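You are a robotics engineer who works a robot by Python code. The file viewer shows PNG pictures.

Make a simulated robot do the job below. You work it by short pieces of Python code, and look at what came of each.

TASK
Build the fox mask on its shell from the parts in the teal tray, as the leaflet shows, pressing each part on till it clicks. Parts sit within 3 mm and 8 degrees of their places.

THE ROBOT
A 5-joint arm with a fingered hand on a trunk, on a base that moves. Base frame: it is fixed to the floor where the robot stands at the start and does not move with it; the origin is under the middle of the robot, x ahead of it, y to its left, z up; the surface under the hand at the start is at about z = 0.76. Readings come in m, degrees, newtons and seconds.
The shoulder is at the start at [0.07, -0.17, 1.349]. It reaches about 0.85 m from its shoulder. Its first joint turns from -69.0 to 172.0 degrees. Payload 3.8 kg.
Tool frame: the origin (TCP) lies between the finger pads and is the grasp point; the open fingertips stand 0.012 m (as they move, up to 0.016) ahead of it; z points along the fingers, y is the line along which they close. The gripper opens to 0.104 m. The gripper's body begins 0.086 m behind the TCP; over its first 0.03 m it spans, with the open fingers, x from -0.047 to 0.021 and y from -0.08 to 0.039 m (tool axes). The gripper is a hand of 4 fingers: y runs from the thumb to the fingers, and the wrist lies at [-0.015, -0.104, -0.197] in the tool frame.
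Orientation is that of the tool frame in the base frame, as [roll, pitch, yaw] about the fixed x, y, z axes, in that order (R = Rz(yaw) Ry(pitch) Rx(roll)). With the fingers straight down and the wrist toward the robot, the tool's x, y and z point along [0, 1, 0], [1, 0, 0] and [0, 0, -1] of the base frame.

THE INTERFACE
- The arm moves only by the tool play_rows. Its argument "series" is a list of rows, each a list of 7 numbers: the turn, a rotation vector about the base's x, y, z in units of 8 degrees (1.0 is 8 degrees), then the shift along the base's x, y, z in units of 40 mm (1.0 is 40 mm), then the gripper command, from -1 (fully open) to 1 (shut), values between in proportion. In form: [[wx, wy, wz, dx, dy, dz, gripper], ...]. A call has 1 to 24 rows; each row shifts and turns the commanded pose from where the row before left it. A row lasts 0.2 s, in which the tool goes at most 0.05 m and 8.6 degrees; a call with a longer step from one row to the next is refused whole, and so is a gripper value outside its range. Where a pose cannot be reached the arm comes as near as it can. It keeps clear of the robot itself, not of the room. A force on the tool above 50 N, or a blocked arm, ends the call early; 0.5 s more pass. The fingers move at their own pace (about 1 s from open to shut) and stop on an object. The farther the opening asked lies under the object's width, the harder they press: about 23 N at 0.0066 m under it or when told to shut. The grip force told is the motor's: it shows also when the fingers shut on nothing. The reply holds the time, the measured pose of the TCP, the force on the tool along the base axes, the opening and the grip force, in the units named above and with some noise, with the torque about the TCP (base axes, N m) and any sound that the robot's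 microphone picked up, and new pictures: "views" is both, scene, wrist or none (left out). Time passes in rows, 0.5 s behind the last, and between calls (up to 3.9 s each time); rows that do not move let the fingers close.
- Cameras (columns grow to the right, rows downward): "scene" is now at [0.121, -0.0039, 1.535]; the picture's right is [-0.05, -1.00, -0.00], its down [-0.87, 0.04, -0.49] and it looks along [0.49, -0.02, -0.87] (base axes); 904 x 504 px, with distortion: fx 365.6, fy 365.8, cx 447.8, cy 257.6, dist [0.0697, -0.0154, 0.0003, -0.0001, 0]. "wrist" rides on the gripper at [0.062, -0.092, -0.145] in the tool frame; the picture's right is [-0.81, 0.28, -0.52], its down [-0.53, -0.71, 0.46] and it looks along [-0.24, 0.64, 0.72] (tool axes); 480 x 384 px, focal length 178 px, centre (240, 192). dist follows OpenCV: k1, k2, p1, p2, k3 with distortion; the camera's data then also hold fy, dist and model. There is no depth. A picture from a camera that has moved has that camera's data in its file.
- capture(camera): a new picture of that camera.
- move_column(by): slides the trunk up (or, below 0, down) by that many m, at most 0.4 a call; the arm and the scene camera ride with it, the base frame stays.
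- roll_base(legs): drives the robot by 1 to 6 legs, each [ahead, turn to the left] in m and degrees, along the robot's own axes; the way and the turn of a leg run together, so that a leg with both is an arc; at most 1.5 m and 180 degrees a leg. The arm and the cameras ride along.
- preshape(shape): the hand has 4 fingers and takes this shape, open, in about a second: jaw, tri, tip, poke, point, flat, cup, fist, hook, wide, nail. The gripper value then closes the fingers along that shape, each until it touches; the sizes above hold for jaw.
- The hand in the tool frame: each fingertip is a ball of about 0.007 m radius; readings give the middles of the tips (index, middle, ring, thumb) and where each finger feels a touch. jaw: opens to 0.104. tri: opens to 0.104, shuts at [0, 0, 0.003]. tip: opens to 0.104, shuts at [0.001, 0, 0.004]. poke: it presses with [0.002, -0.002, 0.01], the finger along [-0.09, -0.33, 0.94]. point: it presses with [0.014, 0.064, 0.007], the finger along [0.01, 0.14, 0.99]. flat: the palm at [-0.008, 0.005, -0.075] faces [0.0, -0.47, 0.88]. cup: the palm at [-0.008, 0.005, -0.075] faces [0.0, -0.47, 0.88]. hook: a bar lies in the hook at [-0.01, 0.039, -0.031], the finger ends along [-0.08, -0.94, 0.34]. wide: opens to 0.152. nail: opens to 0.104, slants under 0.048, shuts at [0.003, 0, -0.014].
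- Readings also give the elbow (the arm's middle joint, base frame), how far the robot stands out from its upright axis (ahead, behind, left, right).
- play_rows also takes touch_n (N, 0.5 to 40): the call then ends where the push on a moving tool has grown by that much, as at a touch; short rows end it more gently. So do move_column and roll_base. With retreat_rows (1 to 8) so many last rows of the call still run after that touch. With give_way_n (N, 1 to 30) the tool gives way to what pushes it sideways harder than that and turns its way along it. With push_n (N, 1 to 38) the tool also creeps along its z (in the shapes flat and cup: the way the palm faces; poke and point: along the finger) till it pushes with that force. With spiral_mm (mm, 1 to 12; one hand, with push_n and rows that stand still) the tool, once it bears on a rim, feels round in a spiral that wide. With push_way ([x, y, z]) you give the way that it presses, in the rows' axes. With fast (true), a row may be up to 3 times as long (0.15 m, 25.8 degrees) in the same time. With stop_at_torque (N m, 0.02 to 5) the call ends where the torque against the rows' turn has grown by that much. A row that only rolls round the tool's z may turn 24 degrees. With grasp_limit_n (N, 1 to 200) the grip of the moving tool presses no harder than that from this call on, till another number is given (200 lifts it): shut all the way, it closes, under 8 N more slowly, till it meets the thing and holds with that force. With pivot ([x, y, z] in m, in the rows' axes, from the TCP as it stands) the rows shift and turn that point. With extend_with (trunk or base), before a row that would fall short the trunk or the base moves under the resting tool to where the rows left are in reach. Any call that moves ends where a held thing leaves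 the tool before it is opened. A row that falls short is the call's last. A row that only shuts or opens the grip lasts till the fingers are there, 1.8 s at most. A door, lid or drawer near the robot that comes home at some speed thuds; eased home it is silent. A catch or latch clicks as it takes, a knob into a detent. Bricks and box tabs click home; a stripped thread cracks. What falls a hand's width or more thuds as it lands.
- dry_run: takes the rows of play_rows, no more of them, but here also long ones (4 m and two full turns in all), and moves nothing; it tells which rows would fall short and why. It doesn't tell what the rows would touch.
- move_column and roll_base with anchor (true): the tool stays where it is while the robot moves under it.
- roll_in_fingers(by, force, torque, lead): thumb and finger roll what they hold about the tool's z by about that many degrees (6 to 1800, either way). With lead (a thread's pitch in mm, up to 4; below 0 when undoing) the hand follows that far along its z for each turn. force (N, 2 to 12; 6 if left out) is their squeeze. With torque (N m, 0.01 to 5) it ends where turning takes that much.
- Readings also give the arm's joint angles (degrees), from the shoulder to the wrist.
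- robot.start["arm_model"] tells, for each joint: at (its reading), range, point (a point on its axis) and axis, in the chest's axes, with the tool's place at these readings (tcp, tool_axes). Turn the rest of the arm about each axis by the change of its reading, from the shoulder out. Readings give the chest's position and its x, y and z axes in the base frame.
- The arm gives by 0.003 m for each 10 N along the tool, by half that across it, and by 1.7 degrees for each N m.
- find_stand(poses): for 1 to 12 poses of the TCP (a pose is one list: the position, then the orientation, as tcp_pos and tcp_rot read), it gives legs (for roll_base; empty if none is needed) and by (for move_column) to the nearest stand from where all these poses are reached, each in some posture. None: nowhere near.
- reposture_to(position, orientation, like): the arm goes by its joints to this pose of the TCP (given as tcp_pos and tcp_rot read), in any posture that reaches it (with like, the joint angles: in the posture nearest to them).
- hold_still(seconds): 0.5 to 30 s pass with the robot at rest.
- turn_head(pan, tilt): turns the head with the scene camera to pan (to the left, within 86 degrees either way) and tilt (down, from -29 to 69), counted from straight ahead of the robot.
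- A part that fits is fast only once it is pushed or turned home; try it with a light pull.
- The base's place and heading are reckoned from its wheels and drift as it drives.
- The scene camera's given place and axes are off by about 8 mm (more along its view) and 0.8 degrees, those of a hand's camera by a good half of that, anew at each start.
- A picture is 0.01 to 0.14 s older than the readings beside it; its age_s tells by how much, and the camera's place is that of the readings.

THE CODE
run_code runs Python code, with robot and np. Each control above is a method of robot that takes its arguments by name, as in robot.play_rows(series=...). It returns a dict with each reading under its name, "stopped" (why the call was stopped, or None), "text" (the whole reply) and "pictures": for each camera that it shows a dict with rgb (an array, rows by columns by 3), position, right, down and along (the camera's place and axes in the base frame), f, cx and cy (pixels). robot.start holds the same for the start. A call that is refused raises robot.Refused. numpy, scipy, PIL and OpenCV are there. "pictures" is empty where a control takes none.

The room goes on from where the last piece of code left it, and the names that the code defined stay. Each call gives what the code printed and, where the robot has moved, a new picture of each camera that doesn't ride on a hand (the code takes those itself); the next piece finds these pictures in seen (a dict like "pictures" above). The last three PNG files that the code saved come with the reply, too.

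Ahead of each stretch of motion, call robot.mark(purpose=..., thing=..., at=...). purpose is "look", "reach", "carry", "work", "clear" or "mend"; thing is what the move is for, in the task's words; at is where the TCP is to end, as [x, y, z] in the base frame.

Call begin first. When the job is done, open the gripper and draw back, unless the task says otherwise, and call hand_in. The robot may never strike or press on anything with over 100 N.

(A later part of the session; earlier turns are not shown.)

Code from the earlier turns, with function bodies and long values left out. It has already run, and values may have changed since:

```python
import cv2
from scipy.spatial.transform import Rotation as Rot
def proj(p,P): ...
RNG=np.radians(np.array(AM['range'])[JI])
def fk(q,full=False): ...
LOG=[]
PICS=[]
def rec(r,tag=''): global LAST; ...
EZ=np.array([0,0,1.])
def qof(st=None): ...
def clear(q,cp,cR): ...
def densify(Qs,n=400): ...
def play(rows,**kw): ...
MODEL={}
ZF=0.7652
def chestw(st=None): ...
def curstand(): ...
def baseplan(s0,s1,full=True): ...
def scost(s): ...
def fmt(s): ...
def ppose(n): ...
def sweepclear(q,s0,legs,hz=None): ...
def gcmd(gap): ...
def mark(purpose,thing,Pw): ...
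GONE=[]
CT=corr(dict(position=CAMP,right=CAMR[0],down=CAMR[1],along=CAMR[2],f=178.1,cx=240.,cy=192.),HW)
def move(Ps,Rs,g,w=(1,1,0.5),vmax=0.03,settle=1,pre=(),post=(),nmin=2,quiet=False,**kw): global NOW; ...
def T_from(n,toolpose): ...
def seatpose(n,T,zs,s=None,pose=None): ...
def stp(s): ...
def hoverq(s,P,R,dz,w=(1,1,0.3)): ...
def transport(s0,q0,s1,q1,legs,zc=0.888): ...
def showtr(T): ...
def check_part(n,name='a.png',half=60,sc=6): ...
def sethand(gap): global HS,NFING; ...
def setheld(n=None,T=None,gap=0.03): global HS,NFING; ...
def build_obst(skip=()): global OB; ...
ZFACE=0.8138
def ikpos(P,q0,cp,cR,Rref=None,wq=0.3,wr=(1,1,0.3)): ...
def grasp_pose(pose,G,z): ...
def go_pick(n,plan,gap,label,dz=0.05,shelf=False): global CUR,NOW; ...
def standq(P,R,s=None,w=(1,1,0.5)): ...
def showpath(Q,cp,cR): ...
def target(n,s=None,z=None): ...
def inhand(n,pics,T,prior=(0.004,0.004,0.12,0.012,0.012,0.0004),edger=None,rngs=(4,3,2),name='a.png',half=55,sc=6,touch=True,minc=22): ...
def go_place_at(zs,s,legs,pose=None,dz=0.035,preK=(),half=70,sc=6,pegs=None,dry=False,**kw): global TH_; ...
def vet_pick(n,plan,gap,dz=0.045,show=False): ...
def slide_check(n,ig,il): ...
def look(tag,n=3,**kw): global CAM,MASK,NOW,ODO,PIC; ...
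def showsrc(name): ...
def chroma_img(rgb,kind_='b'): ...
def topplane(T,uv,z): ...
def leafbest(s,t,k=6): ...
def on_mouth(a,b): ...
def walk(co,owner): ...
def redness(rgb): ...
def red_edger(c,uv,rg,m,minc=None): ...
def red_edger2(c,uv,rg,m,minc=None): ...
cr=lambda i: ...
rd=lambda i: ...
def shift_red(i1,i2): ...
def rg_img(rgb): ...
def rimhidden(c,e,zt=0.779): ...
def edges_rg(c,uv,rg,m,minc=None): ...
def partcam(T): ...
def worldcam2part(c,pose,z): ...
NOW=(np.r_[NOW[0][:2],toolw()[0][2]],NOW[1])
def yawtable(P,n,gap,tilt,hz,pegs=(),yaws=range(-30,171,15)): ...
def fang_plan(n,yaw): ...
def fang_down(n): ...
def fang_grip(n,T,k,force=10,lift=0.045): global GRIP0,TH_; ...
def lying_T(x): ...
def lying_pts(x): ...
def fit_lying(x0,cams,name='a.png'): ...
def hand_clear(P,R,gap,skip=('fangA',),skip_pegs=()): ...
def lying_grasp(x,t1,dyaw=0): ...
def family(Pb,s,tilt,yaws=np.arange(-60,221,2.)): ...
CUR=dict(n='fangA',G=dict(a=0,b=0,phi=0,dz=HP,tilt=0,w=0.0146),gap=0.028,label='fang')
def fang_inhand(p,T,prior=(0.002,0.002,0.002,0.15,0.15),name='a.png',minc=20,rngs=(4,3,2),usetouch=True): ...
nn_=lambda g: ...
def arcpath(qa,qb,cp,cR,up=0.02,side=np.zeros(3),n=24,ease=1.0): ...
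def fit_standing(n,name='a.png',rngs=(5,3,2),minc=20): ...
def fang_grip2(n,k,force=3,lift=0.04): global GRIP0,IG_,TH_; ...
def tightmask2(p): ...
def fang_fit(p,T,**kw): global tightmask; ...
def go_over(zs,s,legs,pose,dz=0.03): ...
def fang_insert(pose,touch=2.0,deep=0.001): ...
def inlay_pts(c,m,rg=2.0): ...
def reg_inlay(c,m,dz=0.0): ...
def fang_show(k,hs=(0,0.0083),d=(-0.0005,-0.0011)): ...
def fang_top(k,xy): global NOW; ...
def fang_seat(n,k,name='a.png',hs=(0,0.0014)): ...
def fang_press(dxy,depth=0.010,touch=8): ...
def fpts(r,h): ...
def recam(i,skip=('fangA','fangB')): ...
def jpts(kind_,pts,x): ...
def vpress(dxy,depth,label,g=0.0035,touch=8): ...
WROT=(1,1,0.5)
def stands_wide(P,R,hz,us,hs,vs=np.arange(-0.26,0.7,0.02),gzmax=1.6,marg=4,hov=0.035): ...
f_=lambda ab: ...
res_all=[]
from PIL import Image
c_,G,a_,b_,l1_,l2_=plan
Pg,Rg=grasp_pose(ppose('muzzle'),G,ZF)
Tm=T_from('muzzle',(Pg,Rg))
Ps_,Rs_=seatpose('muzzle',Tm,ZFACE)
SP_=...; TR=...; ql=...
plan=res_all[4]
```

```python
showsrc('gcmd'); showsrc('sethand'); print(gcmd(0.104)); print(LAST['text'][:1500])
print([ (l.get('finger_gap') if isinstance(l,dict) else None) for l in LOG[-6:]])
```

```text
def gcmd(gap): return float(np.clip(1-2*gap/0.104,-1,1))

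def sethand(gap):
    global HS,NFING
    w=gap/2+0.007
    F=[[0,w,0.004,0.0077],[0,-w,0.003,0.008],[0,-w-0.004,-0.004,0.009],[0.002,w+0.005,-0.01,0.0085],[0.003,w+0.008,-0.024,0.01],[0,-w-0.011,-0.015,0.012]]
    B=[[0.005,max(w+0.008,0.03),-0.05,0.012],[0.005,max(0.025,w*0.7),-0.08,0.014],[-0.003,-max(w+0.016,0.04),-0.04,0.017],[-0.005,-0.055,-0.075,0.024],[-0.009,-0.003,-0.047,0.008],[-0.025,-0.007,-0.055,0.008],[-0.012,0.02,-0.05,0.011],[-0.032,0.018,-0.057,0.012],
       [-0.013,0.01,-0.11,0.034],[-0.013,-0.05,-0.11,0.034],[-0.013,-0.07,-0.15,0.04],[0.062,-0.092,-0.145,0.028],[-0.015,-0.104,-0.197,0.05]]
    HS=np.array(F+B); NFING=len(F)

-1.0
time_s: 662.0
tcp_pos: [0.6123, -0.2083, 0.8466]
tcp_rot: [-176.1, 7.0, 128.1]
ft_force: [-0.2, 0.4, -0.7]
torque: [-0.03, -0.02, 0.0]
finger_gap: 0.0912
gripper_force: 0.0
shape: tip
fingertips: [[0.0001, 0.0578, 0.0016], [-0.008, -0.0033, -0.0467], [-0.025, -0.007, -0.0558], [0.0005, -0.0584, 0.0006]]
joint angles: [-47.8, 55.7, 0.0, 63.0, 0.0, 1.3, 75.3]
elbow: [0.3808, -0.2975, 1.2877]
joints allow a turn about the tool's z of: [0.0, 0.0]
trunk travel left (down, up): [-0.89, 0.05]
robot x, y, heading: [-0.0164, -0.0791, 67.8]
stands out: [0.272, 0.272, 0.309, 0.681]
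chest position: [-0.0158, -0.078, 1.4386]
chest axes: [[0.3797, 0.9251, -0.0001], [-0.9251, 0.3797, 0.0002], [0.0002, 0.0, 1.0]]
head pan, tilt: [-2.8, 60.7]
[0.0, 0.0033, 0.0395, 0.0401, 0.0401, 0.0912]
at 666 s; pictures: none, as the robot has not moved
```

```python
rows_=[]
for l in LOG:
    if isinstance(l,dict) and l.get('fingertips') is not None and l.get('shape')=='tip':
        f=np.array(l['fingertips']); rows_.append((l['finger_gap'],np.linalg.norm(f[0]-f[3]),f[0][2],f[3][2],l['gripper_force'],l['time_s']))
rows_=np.array(rows_); rows_=rows_[np.argsort(rows_[:,1])]
last=-1
for r_ in rows_:
    if r_[1]-last>0.004 or r_[1]>0.08 and r_[1]-last>0.0005: print((r_[:4]*1e3).round(1),r_[4:]); last=r_[1]
print(robot.start['finger_gap'],robot.start['fingertips'],robot.start.get('shape'))
r_=robot.capture(camera='wrist'); print(r_.keys()); print(r_.get('text','')[:600])
```

```text
[0.  9.6 4.  3.2] [  4.6 615. ]
[ 0.  14.8  4.7  4.1] [  0.2 652.1]
[ 8.8 21.9  3.7  2.6] [ 9.9 87.8]
[12.  25.9  4.1  1.6] [  2.5 631.1]
[18.1 33.1  4.1  2.7] [ 0. 98.]
[22.5 39.5  4.7  3.1] [  0.  635.9]
[27.9 43.7  4.   3.4] [  0.  557.3]
[30.2 47.7  4.6  2.7] [  5.6 205.8]
[37.8 52.5  4.8  2.8] [  8.  404.2]
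[40.4 56.6  3.6  3.5] [  8.7 270.8]
[44.1 60.8  4.   3.3] [  9.5 224.8]
[50.5 64.9  3.8  2.8] [  6.2 448.2]
[53.3 69.   3.6  3.5] [  0.  282.8]
[58.4 73.4  3.5  3.1] [  0.  233.8]
[64.4 77.5  4.2  2.9] [ 11.9 355.9]
[65.7 81.   4.   3.6] [  0.2 461.4]
[68.7 84.6  4.2  3.4] [  0. 435.]
[73.5 86.6  4.2  3.2] [  6.1 487.3]
[72.3 87.6  4.2  3.1] [  6.6 483.4]
[78.7 89.2  3.5  3.5] [  5.8 481.7]
[86.5 89.7  4.6  3.5] [  6.  480.7]
[78.4 91.7  3.7  2.9] [  0.  363.8]
[78.3 92.6  4.3  3.1] [  0.  337.6]
[80.9 93.5  4.3  3.4] [  0.  494.5]
[96.  95.6  5.1  5.2] [  5.9 478.6]
[95.7 96.9  5.1  5.6] [  6.1 477.7]
[84.  98.1  3.8  2.5] [  0.1 307.6]
[ 93.6 103.4   5.3   2.6] [  0.1 493.2]
[ 93.6 106.    4.    2.6] [  0.1 491.9]
[ 94.8 107.2   4.2   3.4] [  0.1 473.7]
[ 93.6 115.    3.2   2.1] [ 0.1 20.3]
[ 91.2 116.2   1.6   0.6] [  0. 662.]
0.1037 [[0.0057, 0.0578, 0.0034], [-0.011, 0.059, 0.0039], [-0.0277, 0.0596, 0.0], [0.0008, -0.0587, 0.0021]] jaw
dict_keys(['stopped', 'text', 'taken', 'pictures'])
taken
at 668 s; pictures: none, as the robot has not moved
```

```python
for l in LOG:
    if isinstance(l,dict) and l.get('fingertips') is not None and l.get('shape')=='tip' and l.get('touch'):
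        f=np.array(l['fingertips']); d=np.linalg.norm(f[0]-f[3])
        if d>0.074: print(l['time_s'],round(d*1e3,1),l['finger_gap'],l['gripper_force'],l['touch'],(f[[0,3]]*1e3).round(1).tolist())
M=MODEL['muzzle']; print(M.keys()); 
for k,v in M.items(): print(k,np.round(np.array(v)*1e3,1).tolist() if k!='L' else v)
```

```text
317.3 78.9 0.0648 11.8 [[-0.0007, 0.0354, 0.0051], None, None, [0.001, -0.0346, 0.0046]] [[-0.6, 39.8, 3.9], [-0.1, -39.1, 3.1]]
319.0 79.0 0.0653 12.0 [[0.0013, 0.0364, 0.0052], None, None, [-0.0006, -0.0339, 0.0038]] [[1.4, 39.9, 3.4], [-0.1, -39.1, 3.1]]
321.0 78.7 0.0657 12.0 [[0.0012, 0.0353, 0.0048], None, None, [0.0007, -0.034, 0.0035]] [[1.4, 39.9, 3.4], [0.8, -38.8, 3.1]]
323.5 78.7 0.0656 12.1 [[0.001, 0.0362, 0.0048], None, None, [0.0009, -0.0335, 0.004]] [[1.4, 39.9, 3.4], [0.8, -38.8, 3.1]]
326.7 79.2 0.0639 12.0 [[-0.0008, 0.0365, 0.005], None, None, [-0.001, -0.0342, 0.0041]] [[-0.2, 39.8, 4.6], [-0.9, -39.4, 2.9]]
327.8 77.9 0.0638 12.6 [[0.0009, 0.0352, 0.0053], None, None, [-0.0002, -0.0337, 0.0045]] [[-0.2, 39.8, 4.6], [-0.7, -38.1, 2.6]]
344.2 79.2 0.065 11.8 [[0.0, 0.0345, 0.0038], None, None, [0.0015, -0.0352, 0.0032]] [[0.3, 38.9, 4.2], [-0.4, -40.3, 3.2]]
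346.1 77.7 0.0653 11.3 [[0.001, 0.035, 0.0042], None, None, [0.0012, -0.0349, 0.0031]] [[0.3, 38.9, 4.2], [0.6, -38.8, 2.0]]
347.6 78.1 0.0654 12.1 [[0.0001, 0.0347, 0.0045], None, None, [0.0016, -0.0334, 0.0041]] [[0.3, 38.9, 4.2], [0.8, -39.2, 3.2]]
349.0 78.1 0.0654 12.1 [[0.0009, 0.0351, 0.0053], None, None, [0.0011, -0.0333, 0.0042]] [[0.3, 38.9, 4.2], [0.8, -39.2, 3.2]]
351.6 77.6 0.0641 12.0 [[0.0008, 0.0358, 0.0051], None, None, [0.002, -0.034, 0.003]] [[0.3, 38.9, 4.2], [0.6, -38.7, 3.7]]
355.9 77.5 0.0644 11.9 [[0.0009, 0.0348, 0.0053], None, None, [0.0018, -0.0342, 0.0037]] [[0.3, 38.9, 4.2], [1.4, -38.6, 2.9]]
358.9 77.6 0.064 12.0 [[-0.0002, 0.0341, 0.0053], None, None, [0.0008, -0.0336, 0.0038]] [[-0.4, 38.2, 4.0], [-1.6, -39.4, 2.3]]
360.1 78.4 0.0643 11.7 [[0.0011, 0.0354, 0.0046], None, None, [0.0019, -0.0343, 0.0026]] [[-0.4, 39.2, 3.9], [0.1, -39.2, 3.4]]
361.0 78.4 0.0644 11.5 [[0.0019, 0.0352, 0.005], None, None, [0.0016, -0.0336, 0.003]] [[-0.4, 39.2, 3.9], [0.1, -39.2, 3.4]]
445.8 78.8 0.0648 0.1 [[0.0027, 0.0421, 0.0118], None, None, None] [[0.0, 39.0, 4.1], [-1.6, -39.8, 3.4]]
477.7 96.9 0.0957 6.1 [[0.0, 0.0465, 0.0096], None, None, [0.0001, -0.0458, 0.0086]] [[0.2, 48.6, 5.1], [-0.2, -48.3, 5.6]]
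478.6 95.6 0.096 5.9 [[0.0003, 0.047, 0.0081], None, None, [0.001, -0.0459, 0.0087]] [[0.2, 48.6, 5.1], [0.6, -47.0, 5.2]]
480.7 89.7 0.0865 6.0 [[0.0023, 0.0402, 0.0011], None, None, [0.0023, -0.0397, 0.0003]] [[0.6, 44.6, 4.6], [0.0, -45.1, 3.5]]
481.7 89.2 0.0787 5.8 [[0.002, 0.0407, 0.0026], None, None, [0.0022, -0.0386, 0.0016]] [[0.7, 44.1, 3.5], [0.0, -45.1, 3.5]]
483.4 87.6 0.0723 6.6 [[0.0019, 0.0398, 0.0015], None, None, [0.0013, -0.0392, 0.0014]] [[0.4, 43.5, 4.2], [-0.2, -44.1, 3.1]]
484.9 87.6 0.0723 5.8 [[0.0019, 0.0396, 0.0004], None, None, [0.0006, -0.0384, 0.0007]] [[0.4, 43.5, 4.2], [-0.2, -44.1, 3.1]]
487.3 86.6 0.0735 6.1 [[0.0034, 0.04, 0.0013], None, None, [0.0009, -0.0387, 0.0019]] [[0.4, 43.5, 4.2], [-0.8, -43.1, 3.2]]
490.3 76.0 0.062 6.0 [[0.0013, 0.0356, 0.0036], None, None, [0.0017, -0.0368, 0.0043]] [[-1.3, 35.7, 3.8], [0.2, -40.3, 3.0]]
dict_keys(['c', 'h', 'rt', 'rz', 'rb', 'L', 'zs'])
c [[-1.1, 18.0, 27.6], [-1.1, -18.0, 27.6], [21.8, -0.0, 10.7]]
h 49.6
rt 12.0
rz 25.0
rb 0.5
L [[[-0.0017  0.0196  0.0258]
  [-0.0017 -0.0196  0.0258]
  [ 0.0222  0.      0.0088]]

 [[-0.0011  0.018   0.0276]
  [-0.0011 -0.018   0.0276]
  [ 0.0221  0.      0.0096]]

 [[-0.0011  0.0184  0.0272]
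  [-0.0011 -0.0184  0.0272]
  [ 0.0219  0.      0.0103]]

 [[-0.001   0.0186  0.0269]
  [-0.001  -0.0186  0.0269]
  [ 0.0217  0.      0.0108]]

 [[-0.0009  0.0187  0.0255]
  [-0.0009 -0.0187  0.0255]
  [ 0.0213  0.      0.0104]]

 [[-0.0007  0.0183  0.0232]
  [-0.0007 -0.0183  0.0232]
  [ 0.0208  0.      0.0086]]

 [[-0.0001  0.0167  0.021 ]
  [-0.0001 -0.0167  0.021 ]
  [ 0.021   0.      0.0056]]

 [[-0.0013  0.0139  0.0171]
  [-0.0013 -0.0139  0.0171]
  [ 0.0213  0.      0.0027]]]
zs [0.0, 200.0, 400.0, 550.0, 700.0, 830.0, 930.0, 1000.0]
at 668 s; pictures: none, as the robot has not moved
```

```python
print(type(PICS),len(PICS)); 
p=PIC; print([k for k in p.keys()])
L_=[(i,p.get('tag'),p.get('gap'),p.get('t')) for i,p in (PICS.items() if isinstance(PICS,dict) else enumerate(PICS)) if p['rgb'].shape[1]==480]
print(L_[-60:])
showsrc('look')
```

```text
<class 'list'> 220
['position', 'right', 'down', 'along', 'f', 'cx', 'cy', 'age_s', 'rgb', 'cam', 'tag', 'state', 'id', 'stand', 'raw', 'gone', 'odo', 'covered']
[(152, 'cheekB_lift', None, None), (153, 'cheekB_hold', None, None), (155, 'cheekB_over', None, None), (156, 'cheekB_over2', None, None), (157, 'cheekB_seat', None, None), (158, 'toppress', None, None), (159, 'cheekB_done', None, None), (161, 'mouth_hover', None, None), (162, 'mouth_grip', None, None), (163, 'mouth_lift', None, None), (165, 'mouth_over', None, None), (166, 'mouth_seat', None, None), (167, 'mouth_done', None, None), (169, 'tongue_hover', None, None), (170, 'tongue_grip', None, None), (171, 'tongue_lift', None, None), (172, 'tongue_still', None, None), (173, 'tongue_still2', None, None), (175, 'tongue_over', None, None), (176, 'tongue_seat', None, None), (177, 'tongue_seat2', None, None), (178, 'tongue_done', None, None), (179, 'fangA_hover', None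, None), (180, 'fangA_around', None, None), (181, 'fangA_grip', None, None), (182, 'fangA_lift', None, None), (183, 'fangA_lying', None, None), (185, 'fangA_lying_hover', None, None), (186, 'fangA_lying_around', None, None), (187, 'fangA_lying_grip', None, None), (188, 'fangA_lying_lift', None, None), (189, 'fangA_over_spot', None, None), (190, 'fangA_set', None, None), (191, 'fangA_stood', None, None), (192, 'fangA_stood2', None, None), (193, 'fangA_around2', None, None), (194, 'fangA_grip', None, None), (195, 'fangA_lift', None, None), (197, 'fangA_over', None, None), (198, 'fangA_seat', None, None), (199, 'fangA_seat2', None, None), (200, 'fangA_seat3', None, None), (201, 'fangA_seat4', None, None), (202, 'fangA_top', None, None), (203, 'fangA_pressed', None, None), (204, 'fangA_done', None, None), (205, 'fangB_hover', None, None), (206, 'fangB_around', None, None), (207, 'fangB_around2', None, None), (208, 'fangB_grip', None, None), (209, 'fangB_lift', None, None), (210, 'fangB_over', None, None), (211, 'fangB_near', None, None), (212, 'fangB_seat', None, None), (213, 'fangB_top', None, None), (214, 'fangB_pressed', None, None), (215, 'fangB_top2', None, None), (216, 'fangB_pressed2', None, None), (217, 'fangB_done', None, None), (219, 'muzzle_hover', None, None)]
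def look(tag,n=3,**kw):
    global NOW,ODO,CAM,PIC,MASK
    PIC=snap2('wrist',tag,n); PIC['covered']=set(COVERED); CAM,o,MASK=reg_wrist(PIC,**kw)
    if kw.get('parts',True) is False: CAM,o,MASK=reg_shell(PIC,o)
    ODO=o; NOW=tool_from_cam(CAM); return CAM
at 668 s; pictures: none, as the robot has not moved
```

```python
cands=[]
for p in PICS:
    if p['rgb'].shape[1]!=480: continue
    st=p['state']; f=st.get('fingertips')
    if f is None or st.get('shape')!='tip': continue
    f=np.array(f); cands.append((np.linalg.norm(f[0]-f[3]),p['id'],p['tag']))
cands.sort(); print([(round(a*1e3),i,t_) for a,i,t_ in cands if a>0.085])
cpos=np.array([0.062,-0.092,-0.145]); 
def toolcam(p):
    st=p['state']; R=Rot.from_euler('xyz',st['tcp_rot'],degrees=True).as_matrix(); P=np.array(st['tcp_pos']); return P,R
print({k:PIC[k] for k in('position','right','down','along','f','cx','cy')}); showsrc('tool_from_cam'); showsrc('proj')
```

```text
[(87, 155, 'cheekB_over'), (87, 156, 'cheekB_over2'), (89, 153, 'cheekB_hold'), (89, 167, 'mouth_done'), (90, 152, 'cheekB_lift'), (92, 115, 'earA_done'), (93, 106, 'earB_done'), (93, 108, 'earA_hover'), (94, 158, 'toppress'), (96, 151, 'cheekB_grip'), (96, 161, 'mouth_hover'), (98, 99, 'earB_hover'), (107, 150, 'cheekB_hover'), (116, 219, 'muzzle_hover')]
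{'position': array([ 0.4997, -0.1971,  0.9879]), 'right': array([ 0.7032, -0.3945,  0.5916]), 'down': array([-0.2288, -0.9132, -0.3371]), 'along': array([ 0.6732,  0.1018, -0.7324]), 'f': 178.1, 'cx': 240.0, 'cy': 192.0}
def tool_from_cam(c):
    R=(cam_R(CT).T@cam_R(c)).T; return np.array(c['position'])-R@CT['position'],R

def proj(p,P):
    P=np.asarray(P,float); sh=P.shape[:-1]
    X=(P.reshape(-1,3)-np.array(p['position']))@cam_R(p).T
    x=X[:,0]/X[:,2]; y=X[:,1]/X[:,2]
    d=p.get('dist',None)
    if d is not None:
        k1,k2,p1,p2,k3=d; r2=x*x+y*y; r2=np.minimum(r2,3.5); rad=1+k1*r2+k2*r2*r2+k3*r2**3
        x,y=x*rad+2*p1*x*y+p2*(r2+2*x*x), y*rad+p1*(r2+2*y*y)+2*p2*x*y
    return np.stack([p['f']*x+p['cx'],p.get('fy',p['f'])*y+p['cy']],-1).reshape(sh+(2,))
at 668 s; pictures: none, as the robot has not moved
```

```python
def fingercrop(i,j,box,sc=8):
    p=PICS[i]; f=np.array(p['state']['fingertips'])[j]; c=dict(CT); c.setdefault('f',178.1); c.setdefault('cx',240); c.setdefault('cy',192)
    u0=proj(c,f); x0,y0=int(u0[0])+box[0],int(u0[1])+box[1]; W=box[2]
    im=(255*(p['rgb'][y0:y0+W,x0:x0+W]/255.)**0.55).astype(np.uint8); im=cv2.resize(im,None,fx=sc,fy=sc,interpolation=cv2.INTER_CUBIC)
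    g=lambda X:tuple(np.round((proj(c,X)-[x0,y0]+0.5)*sc).astype(int).tolist()); sg=1 if j==0 else -1
    for al,col in((-20,(0,255,0)),(0,(255,255,0)),(20,(255,0,0))):
        d=np.array([0.03,-sg*np.sin(np.radians(al)),-np.cos(np.radians(al))])
        cv2.line(im,g(f),g(f+0.024*d),col,1); cv2.circle(im,g(f+0.024*d),3,col,-1); cv2.circle(im,g(f+0.012*d),2,col,-1)
    cv2.putText(im,'%d %.0f'%(i,np.linalg.norm(np.subtract(*np.array(p['state']['fingertips'])[[0,3]]))*1e3),(3,16),0,0.6,(255,255,255),1); return im
mid=min(cands,key=lambda a:abs(a[0]-0.06))[1]
Image.fromarray(np.hstack([fingercrop(i,0,(-12,-50,64),7) for i in(mid,99,150,219)])).save('a.png')
Image.fromarray(np.hstack([fingercrop(i,3,(-20,-65,90),5) for i in(mid,99,150,219)])).save('b.png')
```

```text
at 668 s; pictures: a.png, b.png
```

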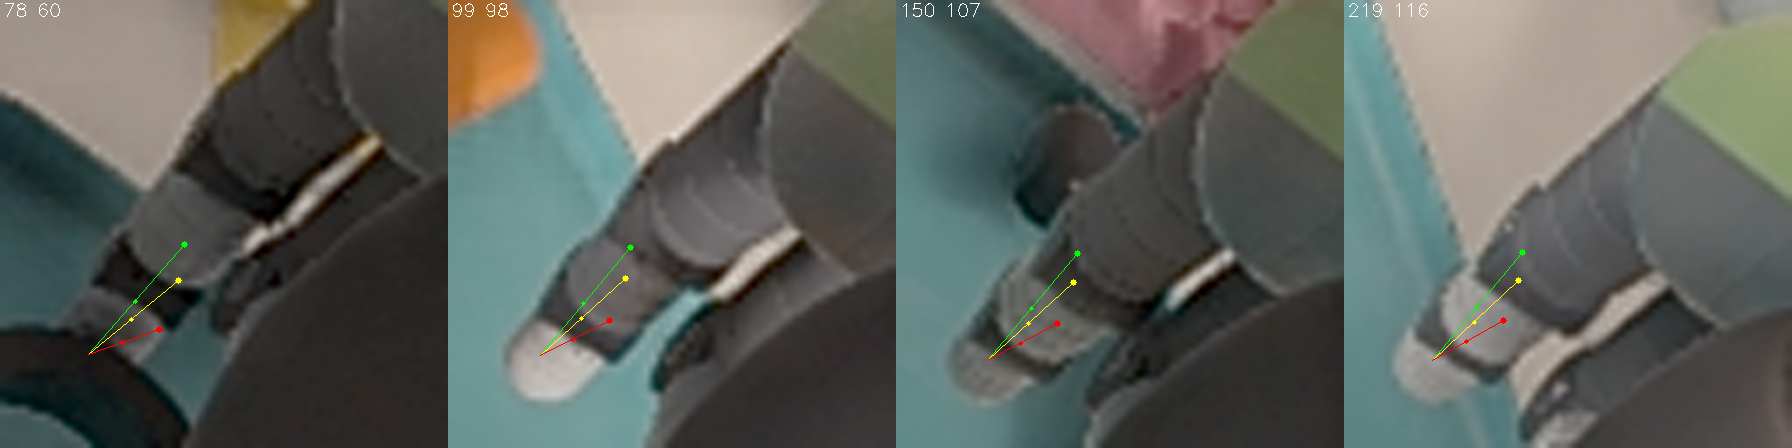

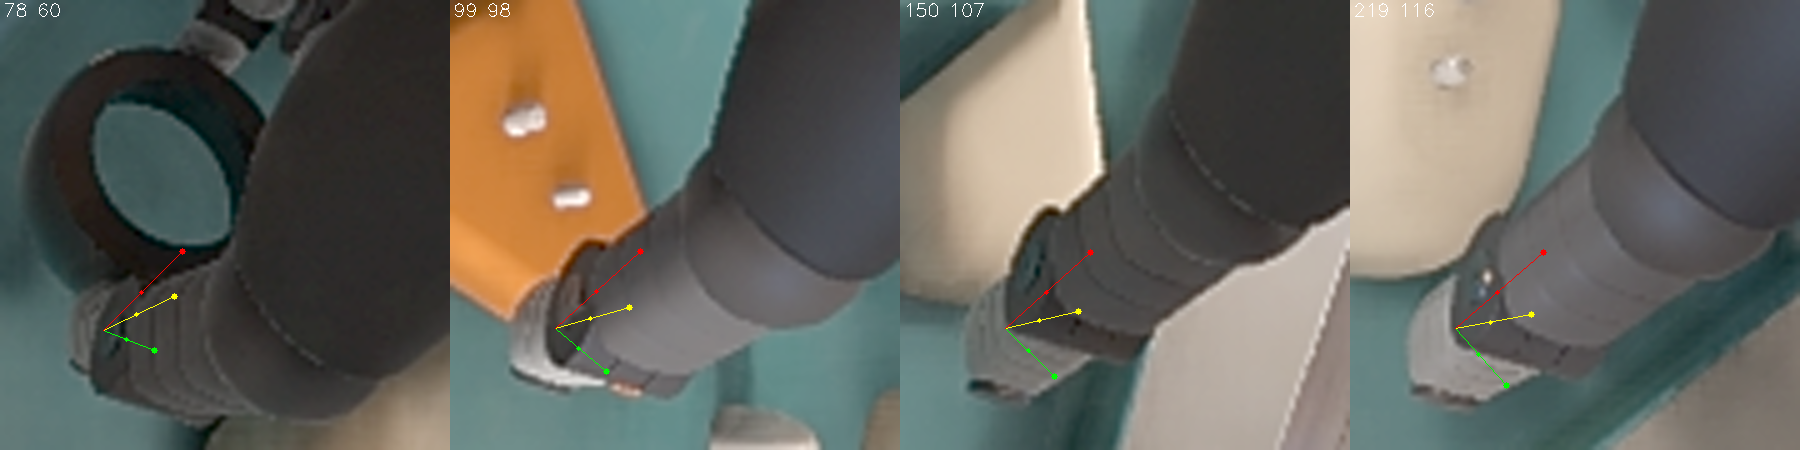

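```python
n='muzzle'; G=CUR['G']; P,R=grasp_pose(ppose(n),G,ZF); print('now-plan mm',((NOW[0]-P)*1e3).round(1))
r=move([P+[0,0,0.035],P],[R,R],-1.0,vmax=0.008,settle=0,touch_n=3); print(r.get('touch'))
if not r['stopped'] and not any(t is not None for t in (r.get('touch') or [])):
    r=play([[0]*6+[1.0]]*2,grasp_limit_n=13); print('grip',r['finger_gap'],r['gripper_force'],r['ft_force'],r.get('touch'),[r['fingertips'][j] for j in(0,3)],r['stopped'] or '')
look(n+'_grip',4,skip=[n]); p1=PIC; p1['moved']=(n,); zs_=np.array([NOW[0][2],r['tcp_pos'][2],P[2]]); print('tool above floor mm',((zs_-ZF)*1e3).round(1),'xy err',((NOW[0]-P)*1e3).round(1))
GRIP0=(np.r_[NOW[0][:2],zs_@[0.45,0.35,0.2]],NOW[1]); gap0=r['finger_gap']
check_part(n,half=75,sc=6)
```

```text
now-plan mm [ 0.5  3.2 50.7]
move res [-0.01  0.1   0.08] reading-plan mm [ 1.2  2.1 -1.8] F [-0.1, -0.2, -0.4] gap 0.0912 0.1 |  {"joints allow a turn about the tool's z of": [0.0, 0.0]}
None
grip 0.0851 13.1 [-0.4, -0.2, 2.1] [[0.0003, 0.0427, 0.0065], None, None, [-0.0008, -0.0437, 0.005]] [[0.0002, 0.0469, 0.005], [0.0001, -0.0474, 0.004]] 
reg 220 x [-0.46 -0.56 -0.06 -0.03  0.03 -0.38] parts 0 leaf 16 pegs 0 res [0.04]
tool above floor mm [31.5 30.  31.5] xy err [-0.3  0.5  0. ]
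not visible 220
at 675 s; pictures: scene, a.png
```

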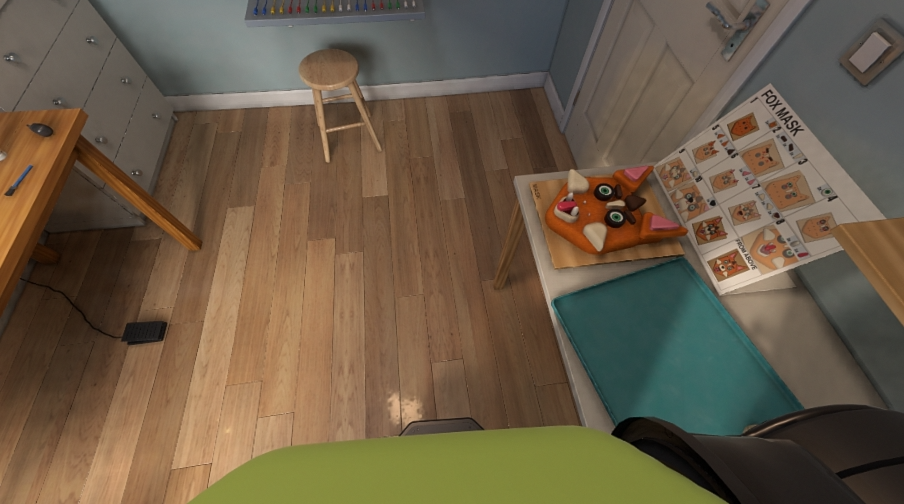

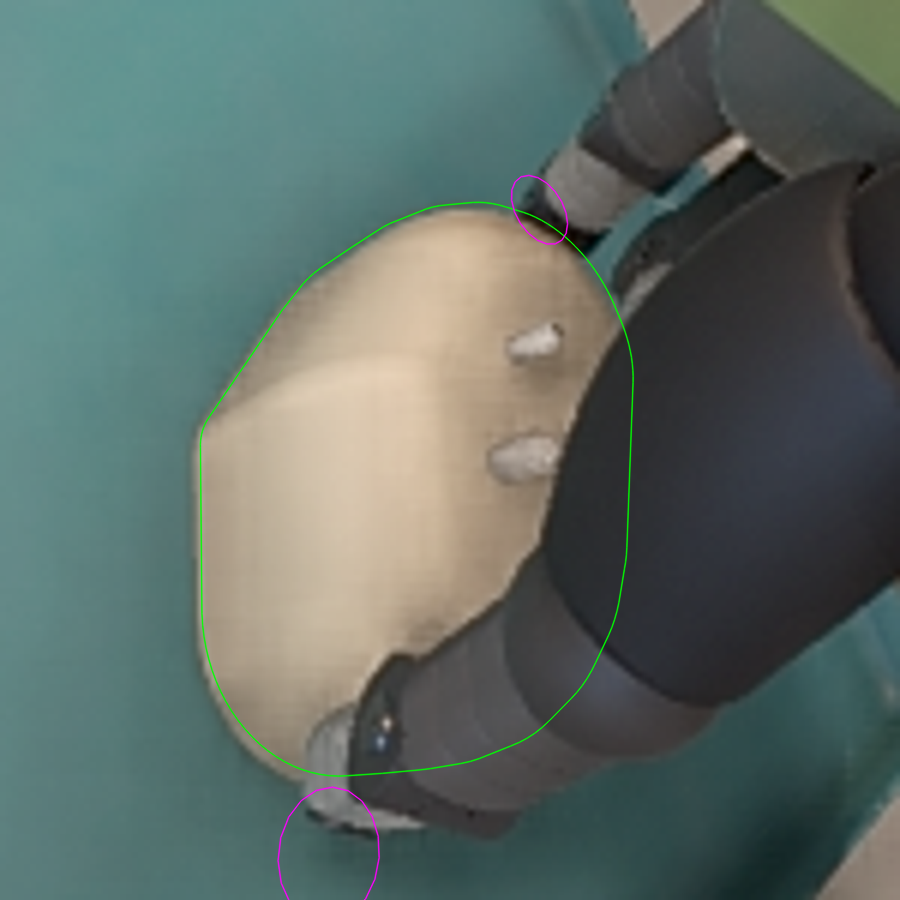

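```python
showsrc('slide_check')
r=robot.hold_still(seconds=1.5); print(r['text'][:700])
showsrc('fitlayers'); showsrc('init_layers'); showsrc('keeplayers')
```

```text
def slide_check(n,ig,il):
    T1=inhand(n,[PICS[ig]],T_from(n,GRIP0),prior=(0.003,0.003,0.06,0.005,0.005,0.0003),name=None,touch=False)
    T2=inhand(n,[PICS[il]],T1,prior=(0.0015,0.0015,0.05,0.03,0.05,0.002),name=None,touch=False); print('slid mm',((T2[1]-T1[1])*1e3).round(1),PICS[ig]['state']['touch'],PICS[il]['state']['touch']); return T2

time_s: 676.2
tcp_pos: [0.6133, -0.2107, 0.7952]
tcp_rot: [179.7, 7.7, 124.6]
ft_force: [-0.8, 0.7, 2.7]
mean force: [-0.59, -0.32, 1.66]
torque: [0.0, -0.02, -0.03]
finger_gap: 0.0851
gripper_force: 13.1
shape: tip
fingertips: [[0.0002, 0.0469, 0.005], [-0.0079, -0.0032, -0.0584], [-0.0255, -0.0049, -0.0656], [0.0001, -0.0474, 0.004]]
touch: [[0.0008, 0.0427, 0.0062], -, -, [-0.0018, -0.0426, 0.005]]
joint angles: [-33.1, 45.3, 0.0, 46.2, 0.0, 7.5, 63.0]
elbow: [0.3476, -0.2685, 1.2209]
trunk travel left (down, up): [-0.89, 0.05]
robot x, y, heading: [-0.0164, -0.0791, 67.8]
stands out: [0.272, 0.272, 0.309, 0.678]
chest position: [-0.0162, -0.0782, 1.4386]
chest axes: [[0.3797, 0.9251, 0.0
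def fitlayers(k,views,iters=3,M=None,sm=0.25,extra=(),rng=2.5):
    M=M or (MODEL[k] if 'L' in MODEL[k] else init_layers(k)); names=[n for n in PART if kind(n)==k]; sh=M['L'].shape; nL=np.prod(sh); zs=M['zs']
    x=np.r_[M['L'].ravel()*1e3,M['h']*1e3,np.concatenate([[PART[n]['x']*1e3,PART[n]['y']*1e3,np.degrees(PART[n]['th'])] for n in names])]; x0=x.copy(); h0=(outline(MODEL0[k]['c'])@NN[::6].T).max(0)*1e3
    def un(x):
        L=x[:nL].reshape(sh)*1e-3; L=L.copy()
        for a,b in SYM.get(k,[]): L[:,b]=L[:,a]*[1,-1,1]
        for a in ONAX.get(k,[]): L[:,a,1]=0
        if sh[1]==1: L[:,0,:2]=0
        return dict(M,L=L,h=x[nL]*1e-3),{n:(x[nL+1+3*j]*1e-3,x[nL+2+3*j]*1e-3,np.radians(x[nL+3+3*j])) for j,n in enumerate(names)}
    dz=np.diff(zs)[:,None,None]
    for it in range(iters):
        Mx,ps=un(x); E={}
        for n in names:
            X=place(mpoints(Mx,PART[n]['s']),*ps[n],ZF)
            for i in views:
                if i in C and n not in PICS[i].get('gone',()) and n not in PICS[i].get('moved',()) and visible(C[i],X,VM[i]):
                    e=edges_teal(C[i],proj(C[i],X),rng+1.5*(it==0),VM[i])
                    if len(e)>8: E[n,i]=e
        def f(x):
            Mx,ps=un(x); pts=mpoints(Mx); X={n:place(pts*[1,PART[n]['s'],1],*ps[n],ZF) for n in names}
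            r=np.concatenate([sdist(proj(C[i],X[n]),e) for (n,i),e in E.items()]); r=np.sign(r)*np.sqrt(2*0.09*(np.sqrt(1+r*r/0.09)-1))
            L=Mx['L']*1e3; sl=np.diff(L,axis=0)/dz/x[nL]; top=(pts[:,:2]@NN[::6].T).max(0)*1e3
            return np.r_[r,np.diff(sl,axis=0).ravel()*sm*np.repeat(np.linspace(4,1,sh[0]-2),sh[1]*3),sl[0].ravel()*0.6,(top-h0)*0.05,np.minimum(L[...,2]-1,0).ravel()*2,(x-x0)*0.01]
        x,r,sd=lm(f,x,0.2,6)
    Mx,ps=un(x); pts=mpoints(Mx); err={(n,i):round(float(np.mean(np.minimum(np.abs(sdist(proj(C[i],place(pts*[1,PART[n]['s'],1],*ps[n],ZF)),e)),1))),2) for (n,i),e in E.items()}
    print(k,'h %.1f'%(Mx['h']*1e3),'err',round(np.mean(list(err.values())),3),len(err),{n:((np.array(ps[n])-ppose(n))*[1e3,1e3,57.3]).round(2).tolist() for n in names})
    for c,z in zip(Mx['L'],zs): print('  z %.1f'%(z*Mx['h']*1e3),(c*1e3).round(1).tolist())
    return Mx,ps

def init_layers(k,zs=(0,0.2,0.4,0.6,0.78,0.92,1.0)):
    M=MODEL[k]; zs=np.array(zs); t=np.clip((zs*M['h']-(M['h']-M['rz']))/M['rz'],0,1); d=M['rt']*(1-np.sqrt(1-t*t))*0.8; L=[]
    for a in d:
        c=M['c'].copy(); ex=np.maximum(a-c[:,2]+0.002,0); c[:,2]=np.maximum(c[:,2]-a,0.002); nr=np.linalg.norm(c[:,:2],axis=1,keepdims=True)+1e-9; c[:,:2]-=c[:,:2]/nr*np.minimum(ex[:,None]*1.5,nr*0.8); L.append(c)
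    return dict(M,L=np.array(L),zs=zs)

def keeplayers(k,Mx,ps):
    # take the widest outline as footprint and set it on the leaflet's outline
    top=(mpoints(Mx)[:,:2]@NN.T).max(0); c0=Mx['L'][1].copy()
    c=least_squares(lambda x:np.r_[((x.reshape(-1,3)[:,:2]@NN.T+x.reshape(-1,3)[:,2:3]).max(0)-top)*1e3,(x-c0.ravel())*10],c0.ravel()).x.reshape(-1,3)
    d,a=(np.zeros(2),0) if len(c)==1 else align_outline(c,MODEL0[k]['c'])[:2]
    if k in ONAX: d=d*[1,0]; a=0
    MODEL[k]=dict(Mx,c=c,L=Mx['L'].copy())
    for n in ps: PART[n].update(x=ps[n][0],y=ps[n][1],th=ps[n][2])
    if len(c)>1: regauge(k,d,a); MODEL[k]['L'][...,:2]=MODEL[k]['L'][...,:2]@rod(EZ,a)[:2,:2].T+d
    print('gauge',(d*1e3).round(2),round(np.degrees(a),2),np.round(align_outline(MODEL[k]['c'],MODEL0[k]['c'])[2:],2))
at 676 s; pictures: scene
```

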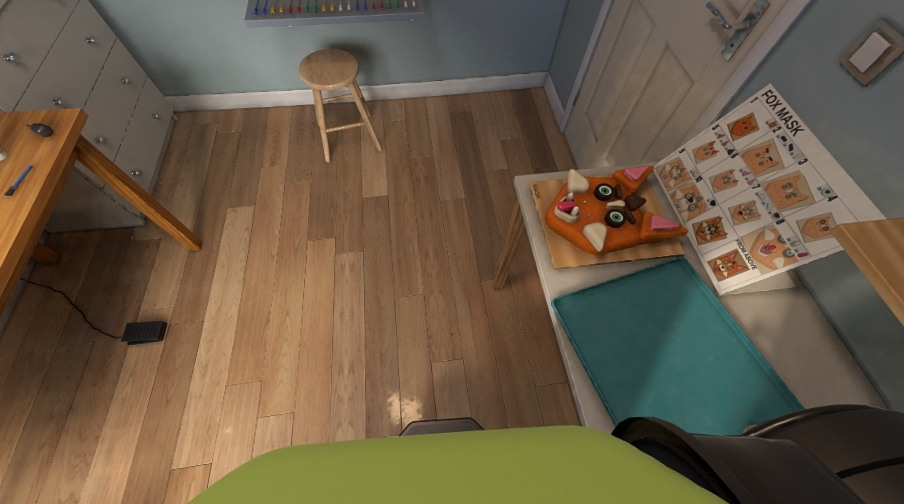

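```python
LAST['touch']=r['touch']
GONE.append(n); mark('carry','muzzle',grasp_pose(target(n),G,ZFACE)[0])
r=move([NOW[0]+[0,0,0.03]],[NOW[1]],1.0,vmax=0.009,settle=1,w=(1,1,0.3)); look(n+'_lift',5)
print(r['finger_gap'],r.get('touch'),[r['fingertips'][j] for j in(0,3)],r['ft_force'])
TH_=inhand(n,[p1,PIC],T_from(n,GRIP0),half=80,sc=5); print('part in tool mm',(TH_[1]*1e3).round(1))
T2=slide_check(n,p1['id'],PIC['id'])
showsrc('inhand')
```

```text
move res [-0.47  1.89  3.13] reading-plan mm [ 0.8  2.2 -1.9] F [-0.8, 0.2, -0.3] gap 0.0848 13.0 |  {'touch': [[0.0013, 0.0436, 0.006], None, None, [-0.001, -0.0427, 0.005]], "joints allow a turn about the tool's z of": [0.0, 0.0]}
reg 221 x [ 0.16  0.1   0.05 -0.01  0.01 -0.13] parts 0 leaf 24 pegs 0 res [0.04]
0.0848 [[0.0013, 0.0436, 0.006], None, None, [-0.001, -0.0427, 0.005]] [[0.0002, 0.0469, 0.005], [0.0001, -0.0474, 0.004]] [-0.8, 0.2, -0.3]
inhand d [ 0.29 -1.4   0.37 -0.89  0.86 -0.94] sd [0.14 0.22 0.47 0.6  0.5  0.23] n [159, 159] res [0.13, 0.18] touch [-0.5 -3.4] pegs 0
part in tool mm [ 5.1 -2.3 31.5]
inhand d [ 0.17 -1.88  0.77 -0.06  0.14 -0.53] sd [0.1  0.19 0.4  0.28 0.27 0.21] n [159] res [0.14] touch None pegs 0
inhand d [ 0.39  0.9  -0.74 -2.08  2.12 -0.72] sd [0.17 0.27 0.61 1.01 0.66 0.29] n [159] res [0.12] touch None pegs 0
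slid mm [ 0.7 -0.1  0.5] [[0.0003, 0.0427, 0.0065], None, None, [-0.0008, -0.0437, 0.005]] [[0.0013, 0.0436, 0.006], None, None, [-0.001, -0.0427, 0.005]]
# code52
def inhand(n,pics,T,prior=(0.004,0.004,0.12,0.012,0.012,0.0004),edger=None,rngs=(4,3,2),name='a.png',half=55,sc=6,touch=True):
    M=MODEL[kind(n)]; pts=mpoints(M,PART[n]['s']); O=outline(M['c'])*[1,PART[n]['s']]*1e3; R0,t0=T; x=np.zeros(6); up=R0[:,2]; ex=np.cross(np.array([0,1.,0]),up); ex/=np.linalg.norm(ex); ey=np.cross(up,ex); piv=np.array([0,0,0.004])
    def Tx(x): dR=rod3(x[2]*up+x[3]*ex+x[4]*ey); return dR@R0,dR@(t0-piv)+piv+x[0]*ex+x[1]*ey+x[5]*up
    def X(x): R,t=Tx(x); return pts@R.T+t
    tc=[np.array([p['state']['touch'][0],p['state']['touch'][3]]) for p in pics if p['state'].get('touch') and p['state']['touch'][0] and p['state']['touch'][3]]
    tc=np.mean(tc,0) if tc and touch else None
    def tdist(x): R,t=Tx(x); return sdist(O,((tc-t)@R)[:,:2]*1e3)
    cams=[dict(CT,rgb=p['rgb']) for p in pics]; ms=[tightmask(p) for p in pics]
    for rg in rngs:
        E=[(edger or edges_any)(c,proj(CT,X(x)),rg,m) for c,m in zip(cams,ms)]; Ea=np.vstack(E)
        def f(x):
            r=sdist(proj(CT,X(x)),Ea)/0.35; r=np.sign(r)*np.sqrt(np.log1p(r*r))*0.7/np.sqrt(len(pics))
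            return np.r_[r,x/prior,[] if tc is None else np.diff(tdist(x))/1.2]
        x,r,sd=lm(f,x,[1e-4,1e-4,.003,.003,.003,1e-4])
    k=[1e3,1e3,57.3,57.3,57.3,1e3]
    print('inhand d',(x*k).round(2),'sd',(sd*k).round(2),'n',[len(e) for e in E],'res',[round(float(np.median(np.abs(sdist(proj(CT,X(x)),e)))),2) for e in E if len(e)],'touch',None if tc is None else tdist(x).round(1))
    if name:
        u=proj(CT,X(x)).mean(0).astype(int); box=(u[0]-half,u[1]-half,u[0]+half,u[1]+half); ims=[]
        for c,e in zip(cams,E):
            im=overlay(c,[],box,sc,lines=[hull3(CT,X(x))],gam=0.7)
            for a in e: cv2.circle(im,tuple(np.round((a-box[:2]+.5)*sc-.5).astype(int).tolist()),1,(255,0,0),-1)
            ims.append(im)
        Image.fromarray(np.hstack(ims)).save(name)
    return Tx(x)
at 678 s; pictures: scene, a.png
```

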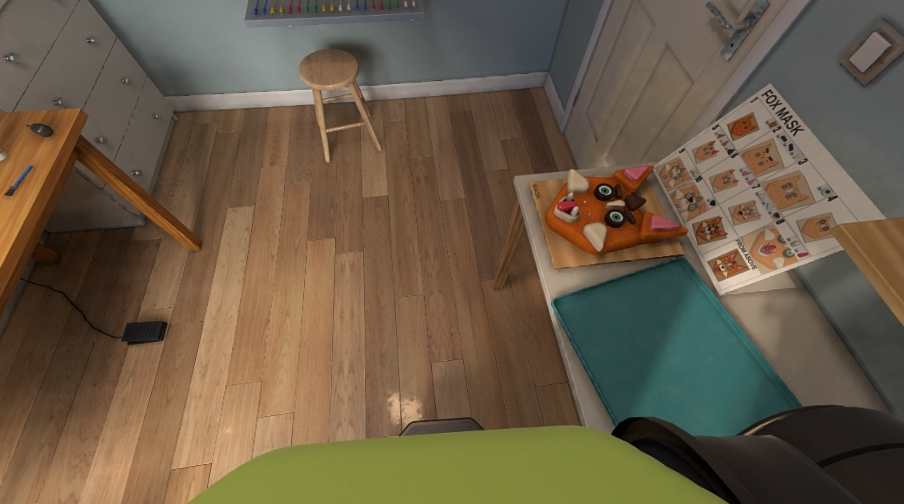

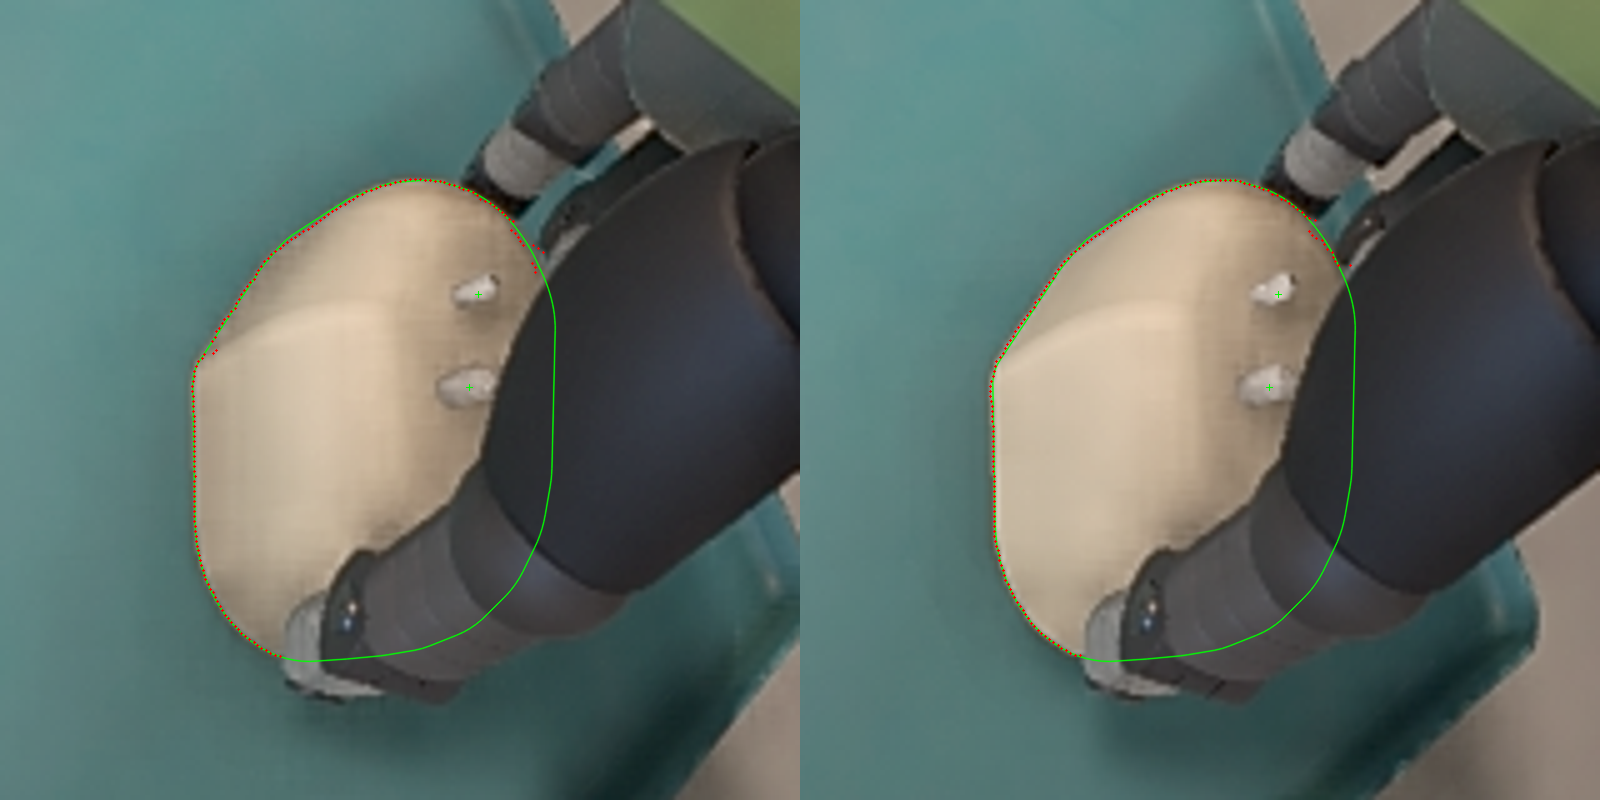

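```python
Tg=inhand(n,[p1],T_from(n,GRIP0),prior=(0.003,0.003,0.06,0.005,0.005,0.0002),name=None,touch=False)
TH_=inhand(n,[PIC],Tg,prior=(0.002,0.002,0.05,0.012,0.025,0.0003),name=None,touch=False); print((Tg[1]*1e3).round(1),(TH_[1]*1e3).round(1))
ILIFT=PIC['id']
b_=CUR['place']; c2,l2=baseplan(curstand(),b_); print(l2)
TR=go_place_at(ZFACE,b_,l2,dz=0.06,dry=True)
if TR['B']: showpath(list(densify([TR['qc']]+TR['B'],25)),*stp(TR['s1']))
showsrc('legpath'); showsrc('roll'); showsrc('envd')
```

```text
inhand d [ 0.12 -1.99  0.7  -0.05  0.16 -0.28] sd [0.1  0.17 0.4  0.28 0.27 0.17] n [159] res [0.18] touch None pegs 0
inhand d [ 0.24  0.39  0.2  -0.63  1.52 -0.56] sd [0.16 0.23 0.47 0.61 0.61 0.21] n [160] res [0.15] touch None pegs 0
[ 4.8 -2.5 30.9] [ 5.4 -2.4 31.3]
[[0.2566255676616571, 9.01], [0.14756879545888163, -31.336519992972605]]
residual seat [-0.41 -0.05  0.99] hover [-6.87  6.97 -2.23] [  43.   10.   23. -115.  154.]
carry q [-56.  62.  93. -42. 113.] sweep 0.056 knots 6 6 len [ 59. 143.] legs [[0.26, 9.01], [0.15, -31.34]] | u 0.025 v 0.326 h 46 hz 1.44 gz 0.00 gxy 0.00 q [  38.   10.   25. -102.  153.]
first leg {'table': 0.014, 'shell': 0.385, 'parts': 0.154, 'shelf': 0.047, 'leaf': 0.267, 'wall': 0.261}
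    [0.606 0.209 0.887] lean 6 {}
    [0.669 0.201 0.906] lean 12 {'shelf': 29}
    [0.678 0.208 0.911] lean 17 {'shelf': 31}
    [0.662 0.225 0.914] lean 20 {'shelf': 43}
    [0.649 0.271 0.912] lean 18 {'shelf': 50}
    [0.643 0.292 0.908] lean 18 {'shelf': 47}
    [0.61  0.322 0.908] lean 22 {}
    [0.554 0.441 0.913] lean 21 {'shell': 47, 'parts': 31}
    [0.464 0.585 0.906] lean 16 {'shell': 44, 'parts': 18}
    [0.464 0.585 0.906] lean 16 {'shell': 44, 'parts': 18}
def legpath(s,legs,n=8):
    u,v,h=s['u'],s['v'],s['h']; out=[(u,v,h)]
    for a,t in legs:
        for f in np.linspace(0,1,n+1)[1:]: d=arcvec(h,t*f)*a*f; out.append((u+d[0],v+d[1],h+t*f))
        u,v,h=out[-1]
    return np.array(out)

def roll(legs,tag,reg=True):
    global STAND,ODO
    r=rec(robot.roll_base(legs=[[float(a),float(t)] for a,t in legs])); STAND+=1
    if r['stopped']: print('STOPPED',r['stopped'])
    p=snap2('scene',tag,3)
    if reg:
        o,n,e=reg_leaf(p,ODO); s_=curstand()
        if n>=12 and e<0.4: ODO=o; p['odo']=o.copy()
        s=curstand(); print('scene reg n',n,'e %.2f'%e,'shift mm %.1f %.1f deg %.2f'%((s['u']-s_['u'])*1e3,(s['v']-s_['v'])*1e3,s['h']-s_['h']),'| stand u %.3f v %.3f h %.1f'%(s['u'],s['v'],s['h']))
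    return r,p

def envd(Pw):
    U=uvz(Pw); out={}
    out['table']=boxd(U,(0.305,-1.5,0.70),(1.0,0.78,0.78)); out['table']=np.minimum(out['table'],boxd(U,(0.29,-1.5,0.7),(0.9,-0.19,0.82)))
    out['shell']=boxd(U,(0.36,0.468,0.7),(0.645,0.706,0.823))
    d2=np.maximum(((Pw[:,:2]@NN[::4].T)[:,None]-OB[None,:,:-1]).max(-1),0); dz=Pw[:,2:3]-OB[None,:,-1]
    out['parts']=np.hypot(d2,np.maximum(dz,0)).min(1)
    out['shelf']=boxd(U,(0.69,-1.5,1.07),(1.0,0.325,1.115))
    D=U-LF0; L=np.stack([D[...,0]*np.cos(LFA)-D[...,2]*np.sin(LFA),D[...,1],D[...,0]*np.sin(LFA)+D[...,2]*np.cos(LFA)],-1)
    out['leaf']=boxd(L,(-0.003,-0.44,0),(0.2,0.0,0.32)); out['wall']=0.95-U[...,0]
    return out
at 678 s; pictures: none, as the robot has not moved
```

```python
build_obst(); setheld(n,TH_,0.085); P,R=seatpose(n,TH_,ZFACE); s0=curstand()
SB_=stands_wide(P,R,s0['hz'],np.arange(-0.02,0.07,0.015),np.arange(34,60,2.),gzmax=1.0)
L_=[]
for b in SB_:
    qd=np.degrees(b['q'])
    if qd[2]<28 or qd[3]<-107 or qd[1]<3: continue
    c2,l2=baseplan(s0,b); L_.append((c2+scost(b),b,l2))
L_.sort(key=lambda a:a[0])
for c,b,l2 in L_[:8]: print(round(c,2),fmt(b),np.round(l2,2).tolist())
showsrc('umax')
```

```text
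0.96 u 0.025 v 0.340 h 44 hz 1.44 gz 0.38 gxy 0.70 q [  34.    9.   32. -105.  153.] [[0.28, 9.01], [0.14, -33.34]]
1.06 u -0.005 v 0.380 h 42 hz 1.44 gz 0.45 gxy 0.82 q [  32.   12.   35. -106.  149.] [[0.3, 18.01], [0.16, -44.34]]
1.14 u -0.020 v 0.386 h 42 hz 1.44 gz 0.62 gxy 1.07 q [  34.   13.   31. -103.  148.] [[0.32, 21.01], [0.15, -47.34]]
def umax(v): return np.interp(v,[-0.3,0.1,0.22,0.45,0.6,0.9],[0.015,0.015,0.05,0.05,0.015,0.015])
at 678 s; pictures: none, as the robot has not moved
```

```python
c,b_,l2=L_[0]; SP,e=standq(P,R,b_,w=WROT); q0=qof(); cp0,cR0=chestw(); cp1,cR1=stp(SP)
qh,e1,d=hoverq(SP,P,R,0.062); print(np.degrees(qh).round(),e1.round(1),{k:round(v*1e3) for k,v in clear(qh,cp1,cR1).items()})
print('sweep at hover config',sweepclear(qh,s0,l2))
Ph=cR1@fk(qh)[0]+cp1
for up_,bk in ((0.015,0),(0.03,0),(0.02,0.04),(0.0,0.08),(0.0,0.14)):
    r_=(Ph-cp1)*[1,1,0]; r_/=np.linalg.norm(r_); qc=ikpos(Ph+EZ*up_-r_*bk,qh,cp1,cR1); print(up_,bk,np.degrees(qc).round(),'lean %.0f'%np.degrees(np.arccos(-(cR1@fk(qc)[1])[2,2])),sweepclear(qc,s0,l2))
showsrc('ikpos')
```

```text
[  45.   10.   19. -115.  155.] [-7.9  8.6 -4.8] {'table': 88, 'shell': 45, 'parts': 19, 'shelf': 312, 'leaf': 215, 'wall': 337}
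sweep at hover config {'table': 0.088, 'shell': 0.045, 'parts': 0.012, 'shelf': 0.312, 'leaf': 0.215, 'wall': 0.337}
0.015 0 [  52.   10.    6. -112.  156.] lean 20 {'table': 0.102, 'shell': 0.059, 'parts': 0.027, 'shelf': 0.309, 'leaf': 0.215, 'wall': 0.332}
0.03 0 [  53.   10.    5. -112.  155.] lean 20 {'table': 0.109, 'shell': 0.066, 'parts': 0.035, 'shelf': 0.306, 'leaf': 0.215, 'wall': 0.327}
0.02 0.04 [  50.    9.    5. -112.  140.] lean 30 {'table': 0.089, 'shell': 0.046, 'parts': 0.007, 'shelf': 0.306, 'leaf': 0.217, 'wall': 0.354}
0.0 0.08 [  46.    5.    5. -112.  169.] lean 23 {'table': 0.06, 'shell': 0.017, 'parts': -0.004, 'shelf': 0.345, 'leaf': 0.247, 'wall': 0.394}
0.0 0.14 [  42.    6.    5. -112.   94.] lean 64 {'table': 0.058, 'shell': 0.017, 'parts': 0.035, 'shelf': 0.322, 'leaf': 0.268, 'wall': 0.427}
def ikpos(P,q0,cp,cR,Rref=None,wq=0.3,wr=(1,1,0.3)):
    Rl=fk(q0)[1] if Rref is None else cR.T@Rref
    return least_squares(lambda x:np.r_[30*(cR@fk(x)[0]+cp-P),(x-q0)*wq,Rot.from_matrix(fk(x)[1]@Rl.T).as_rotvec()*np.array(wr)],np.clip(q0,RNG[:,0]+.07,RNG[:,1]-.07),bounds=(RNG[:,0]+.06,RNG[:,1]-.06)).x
at 678 s; pictures: none, as the robot has not moved
```

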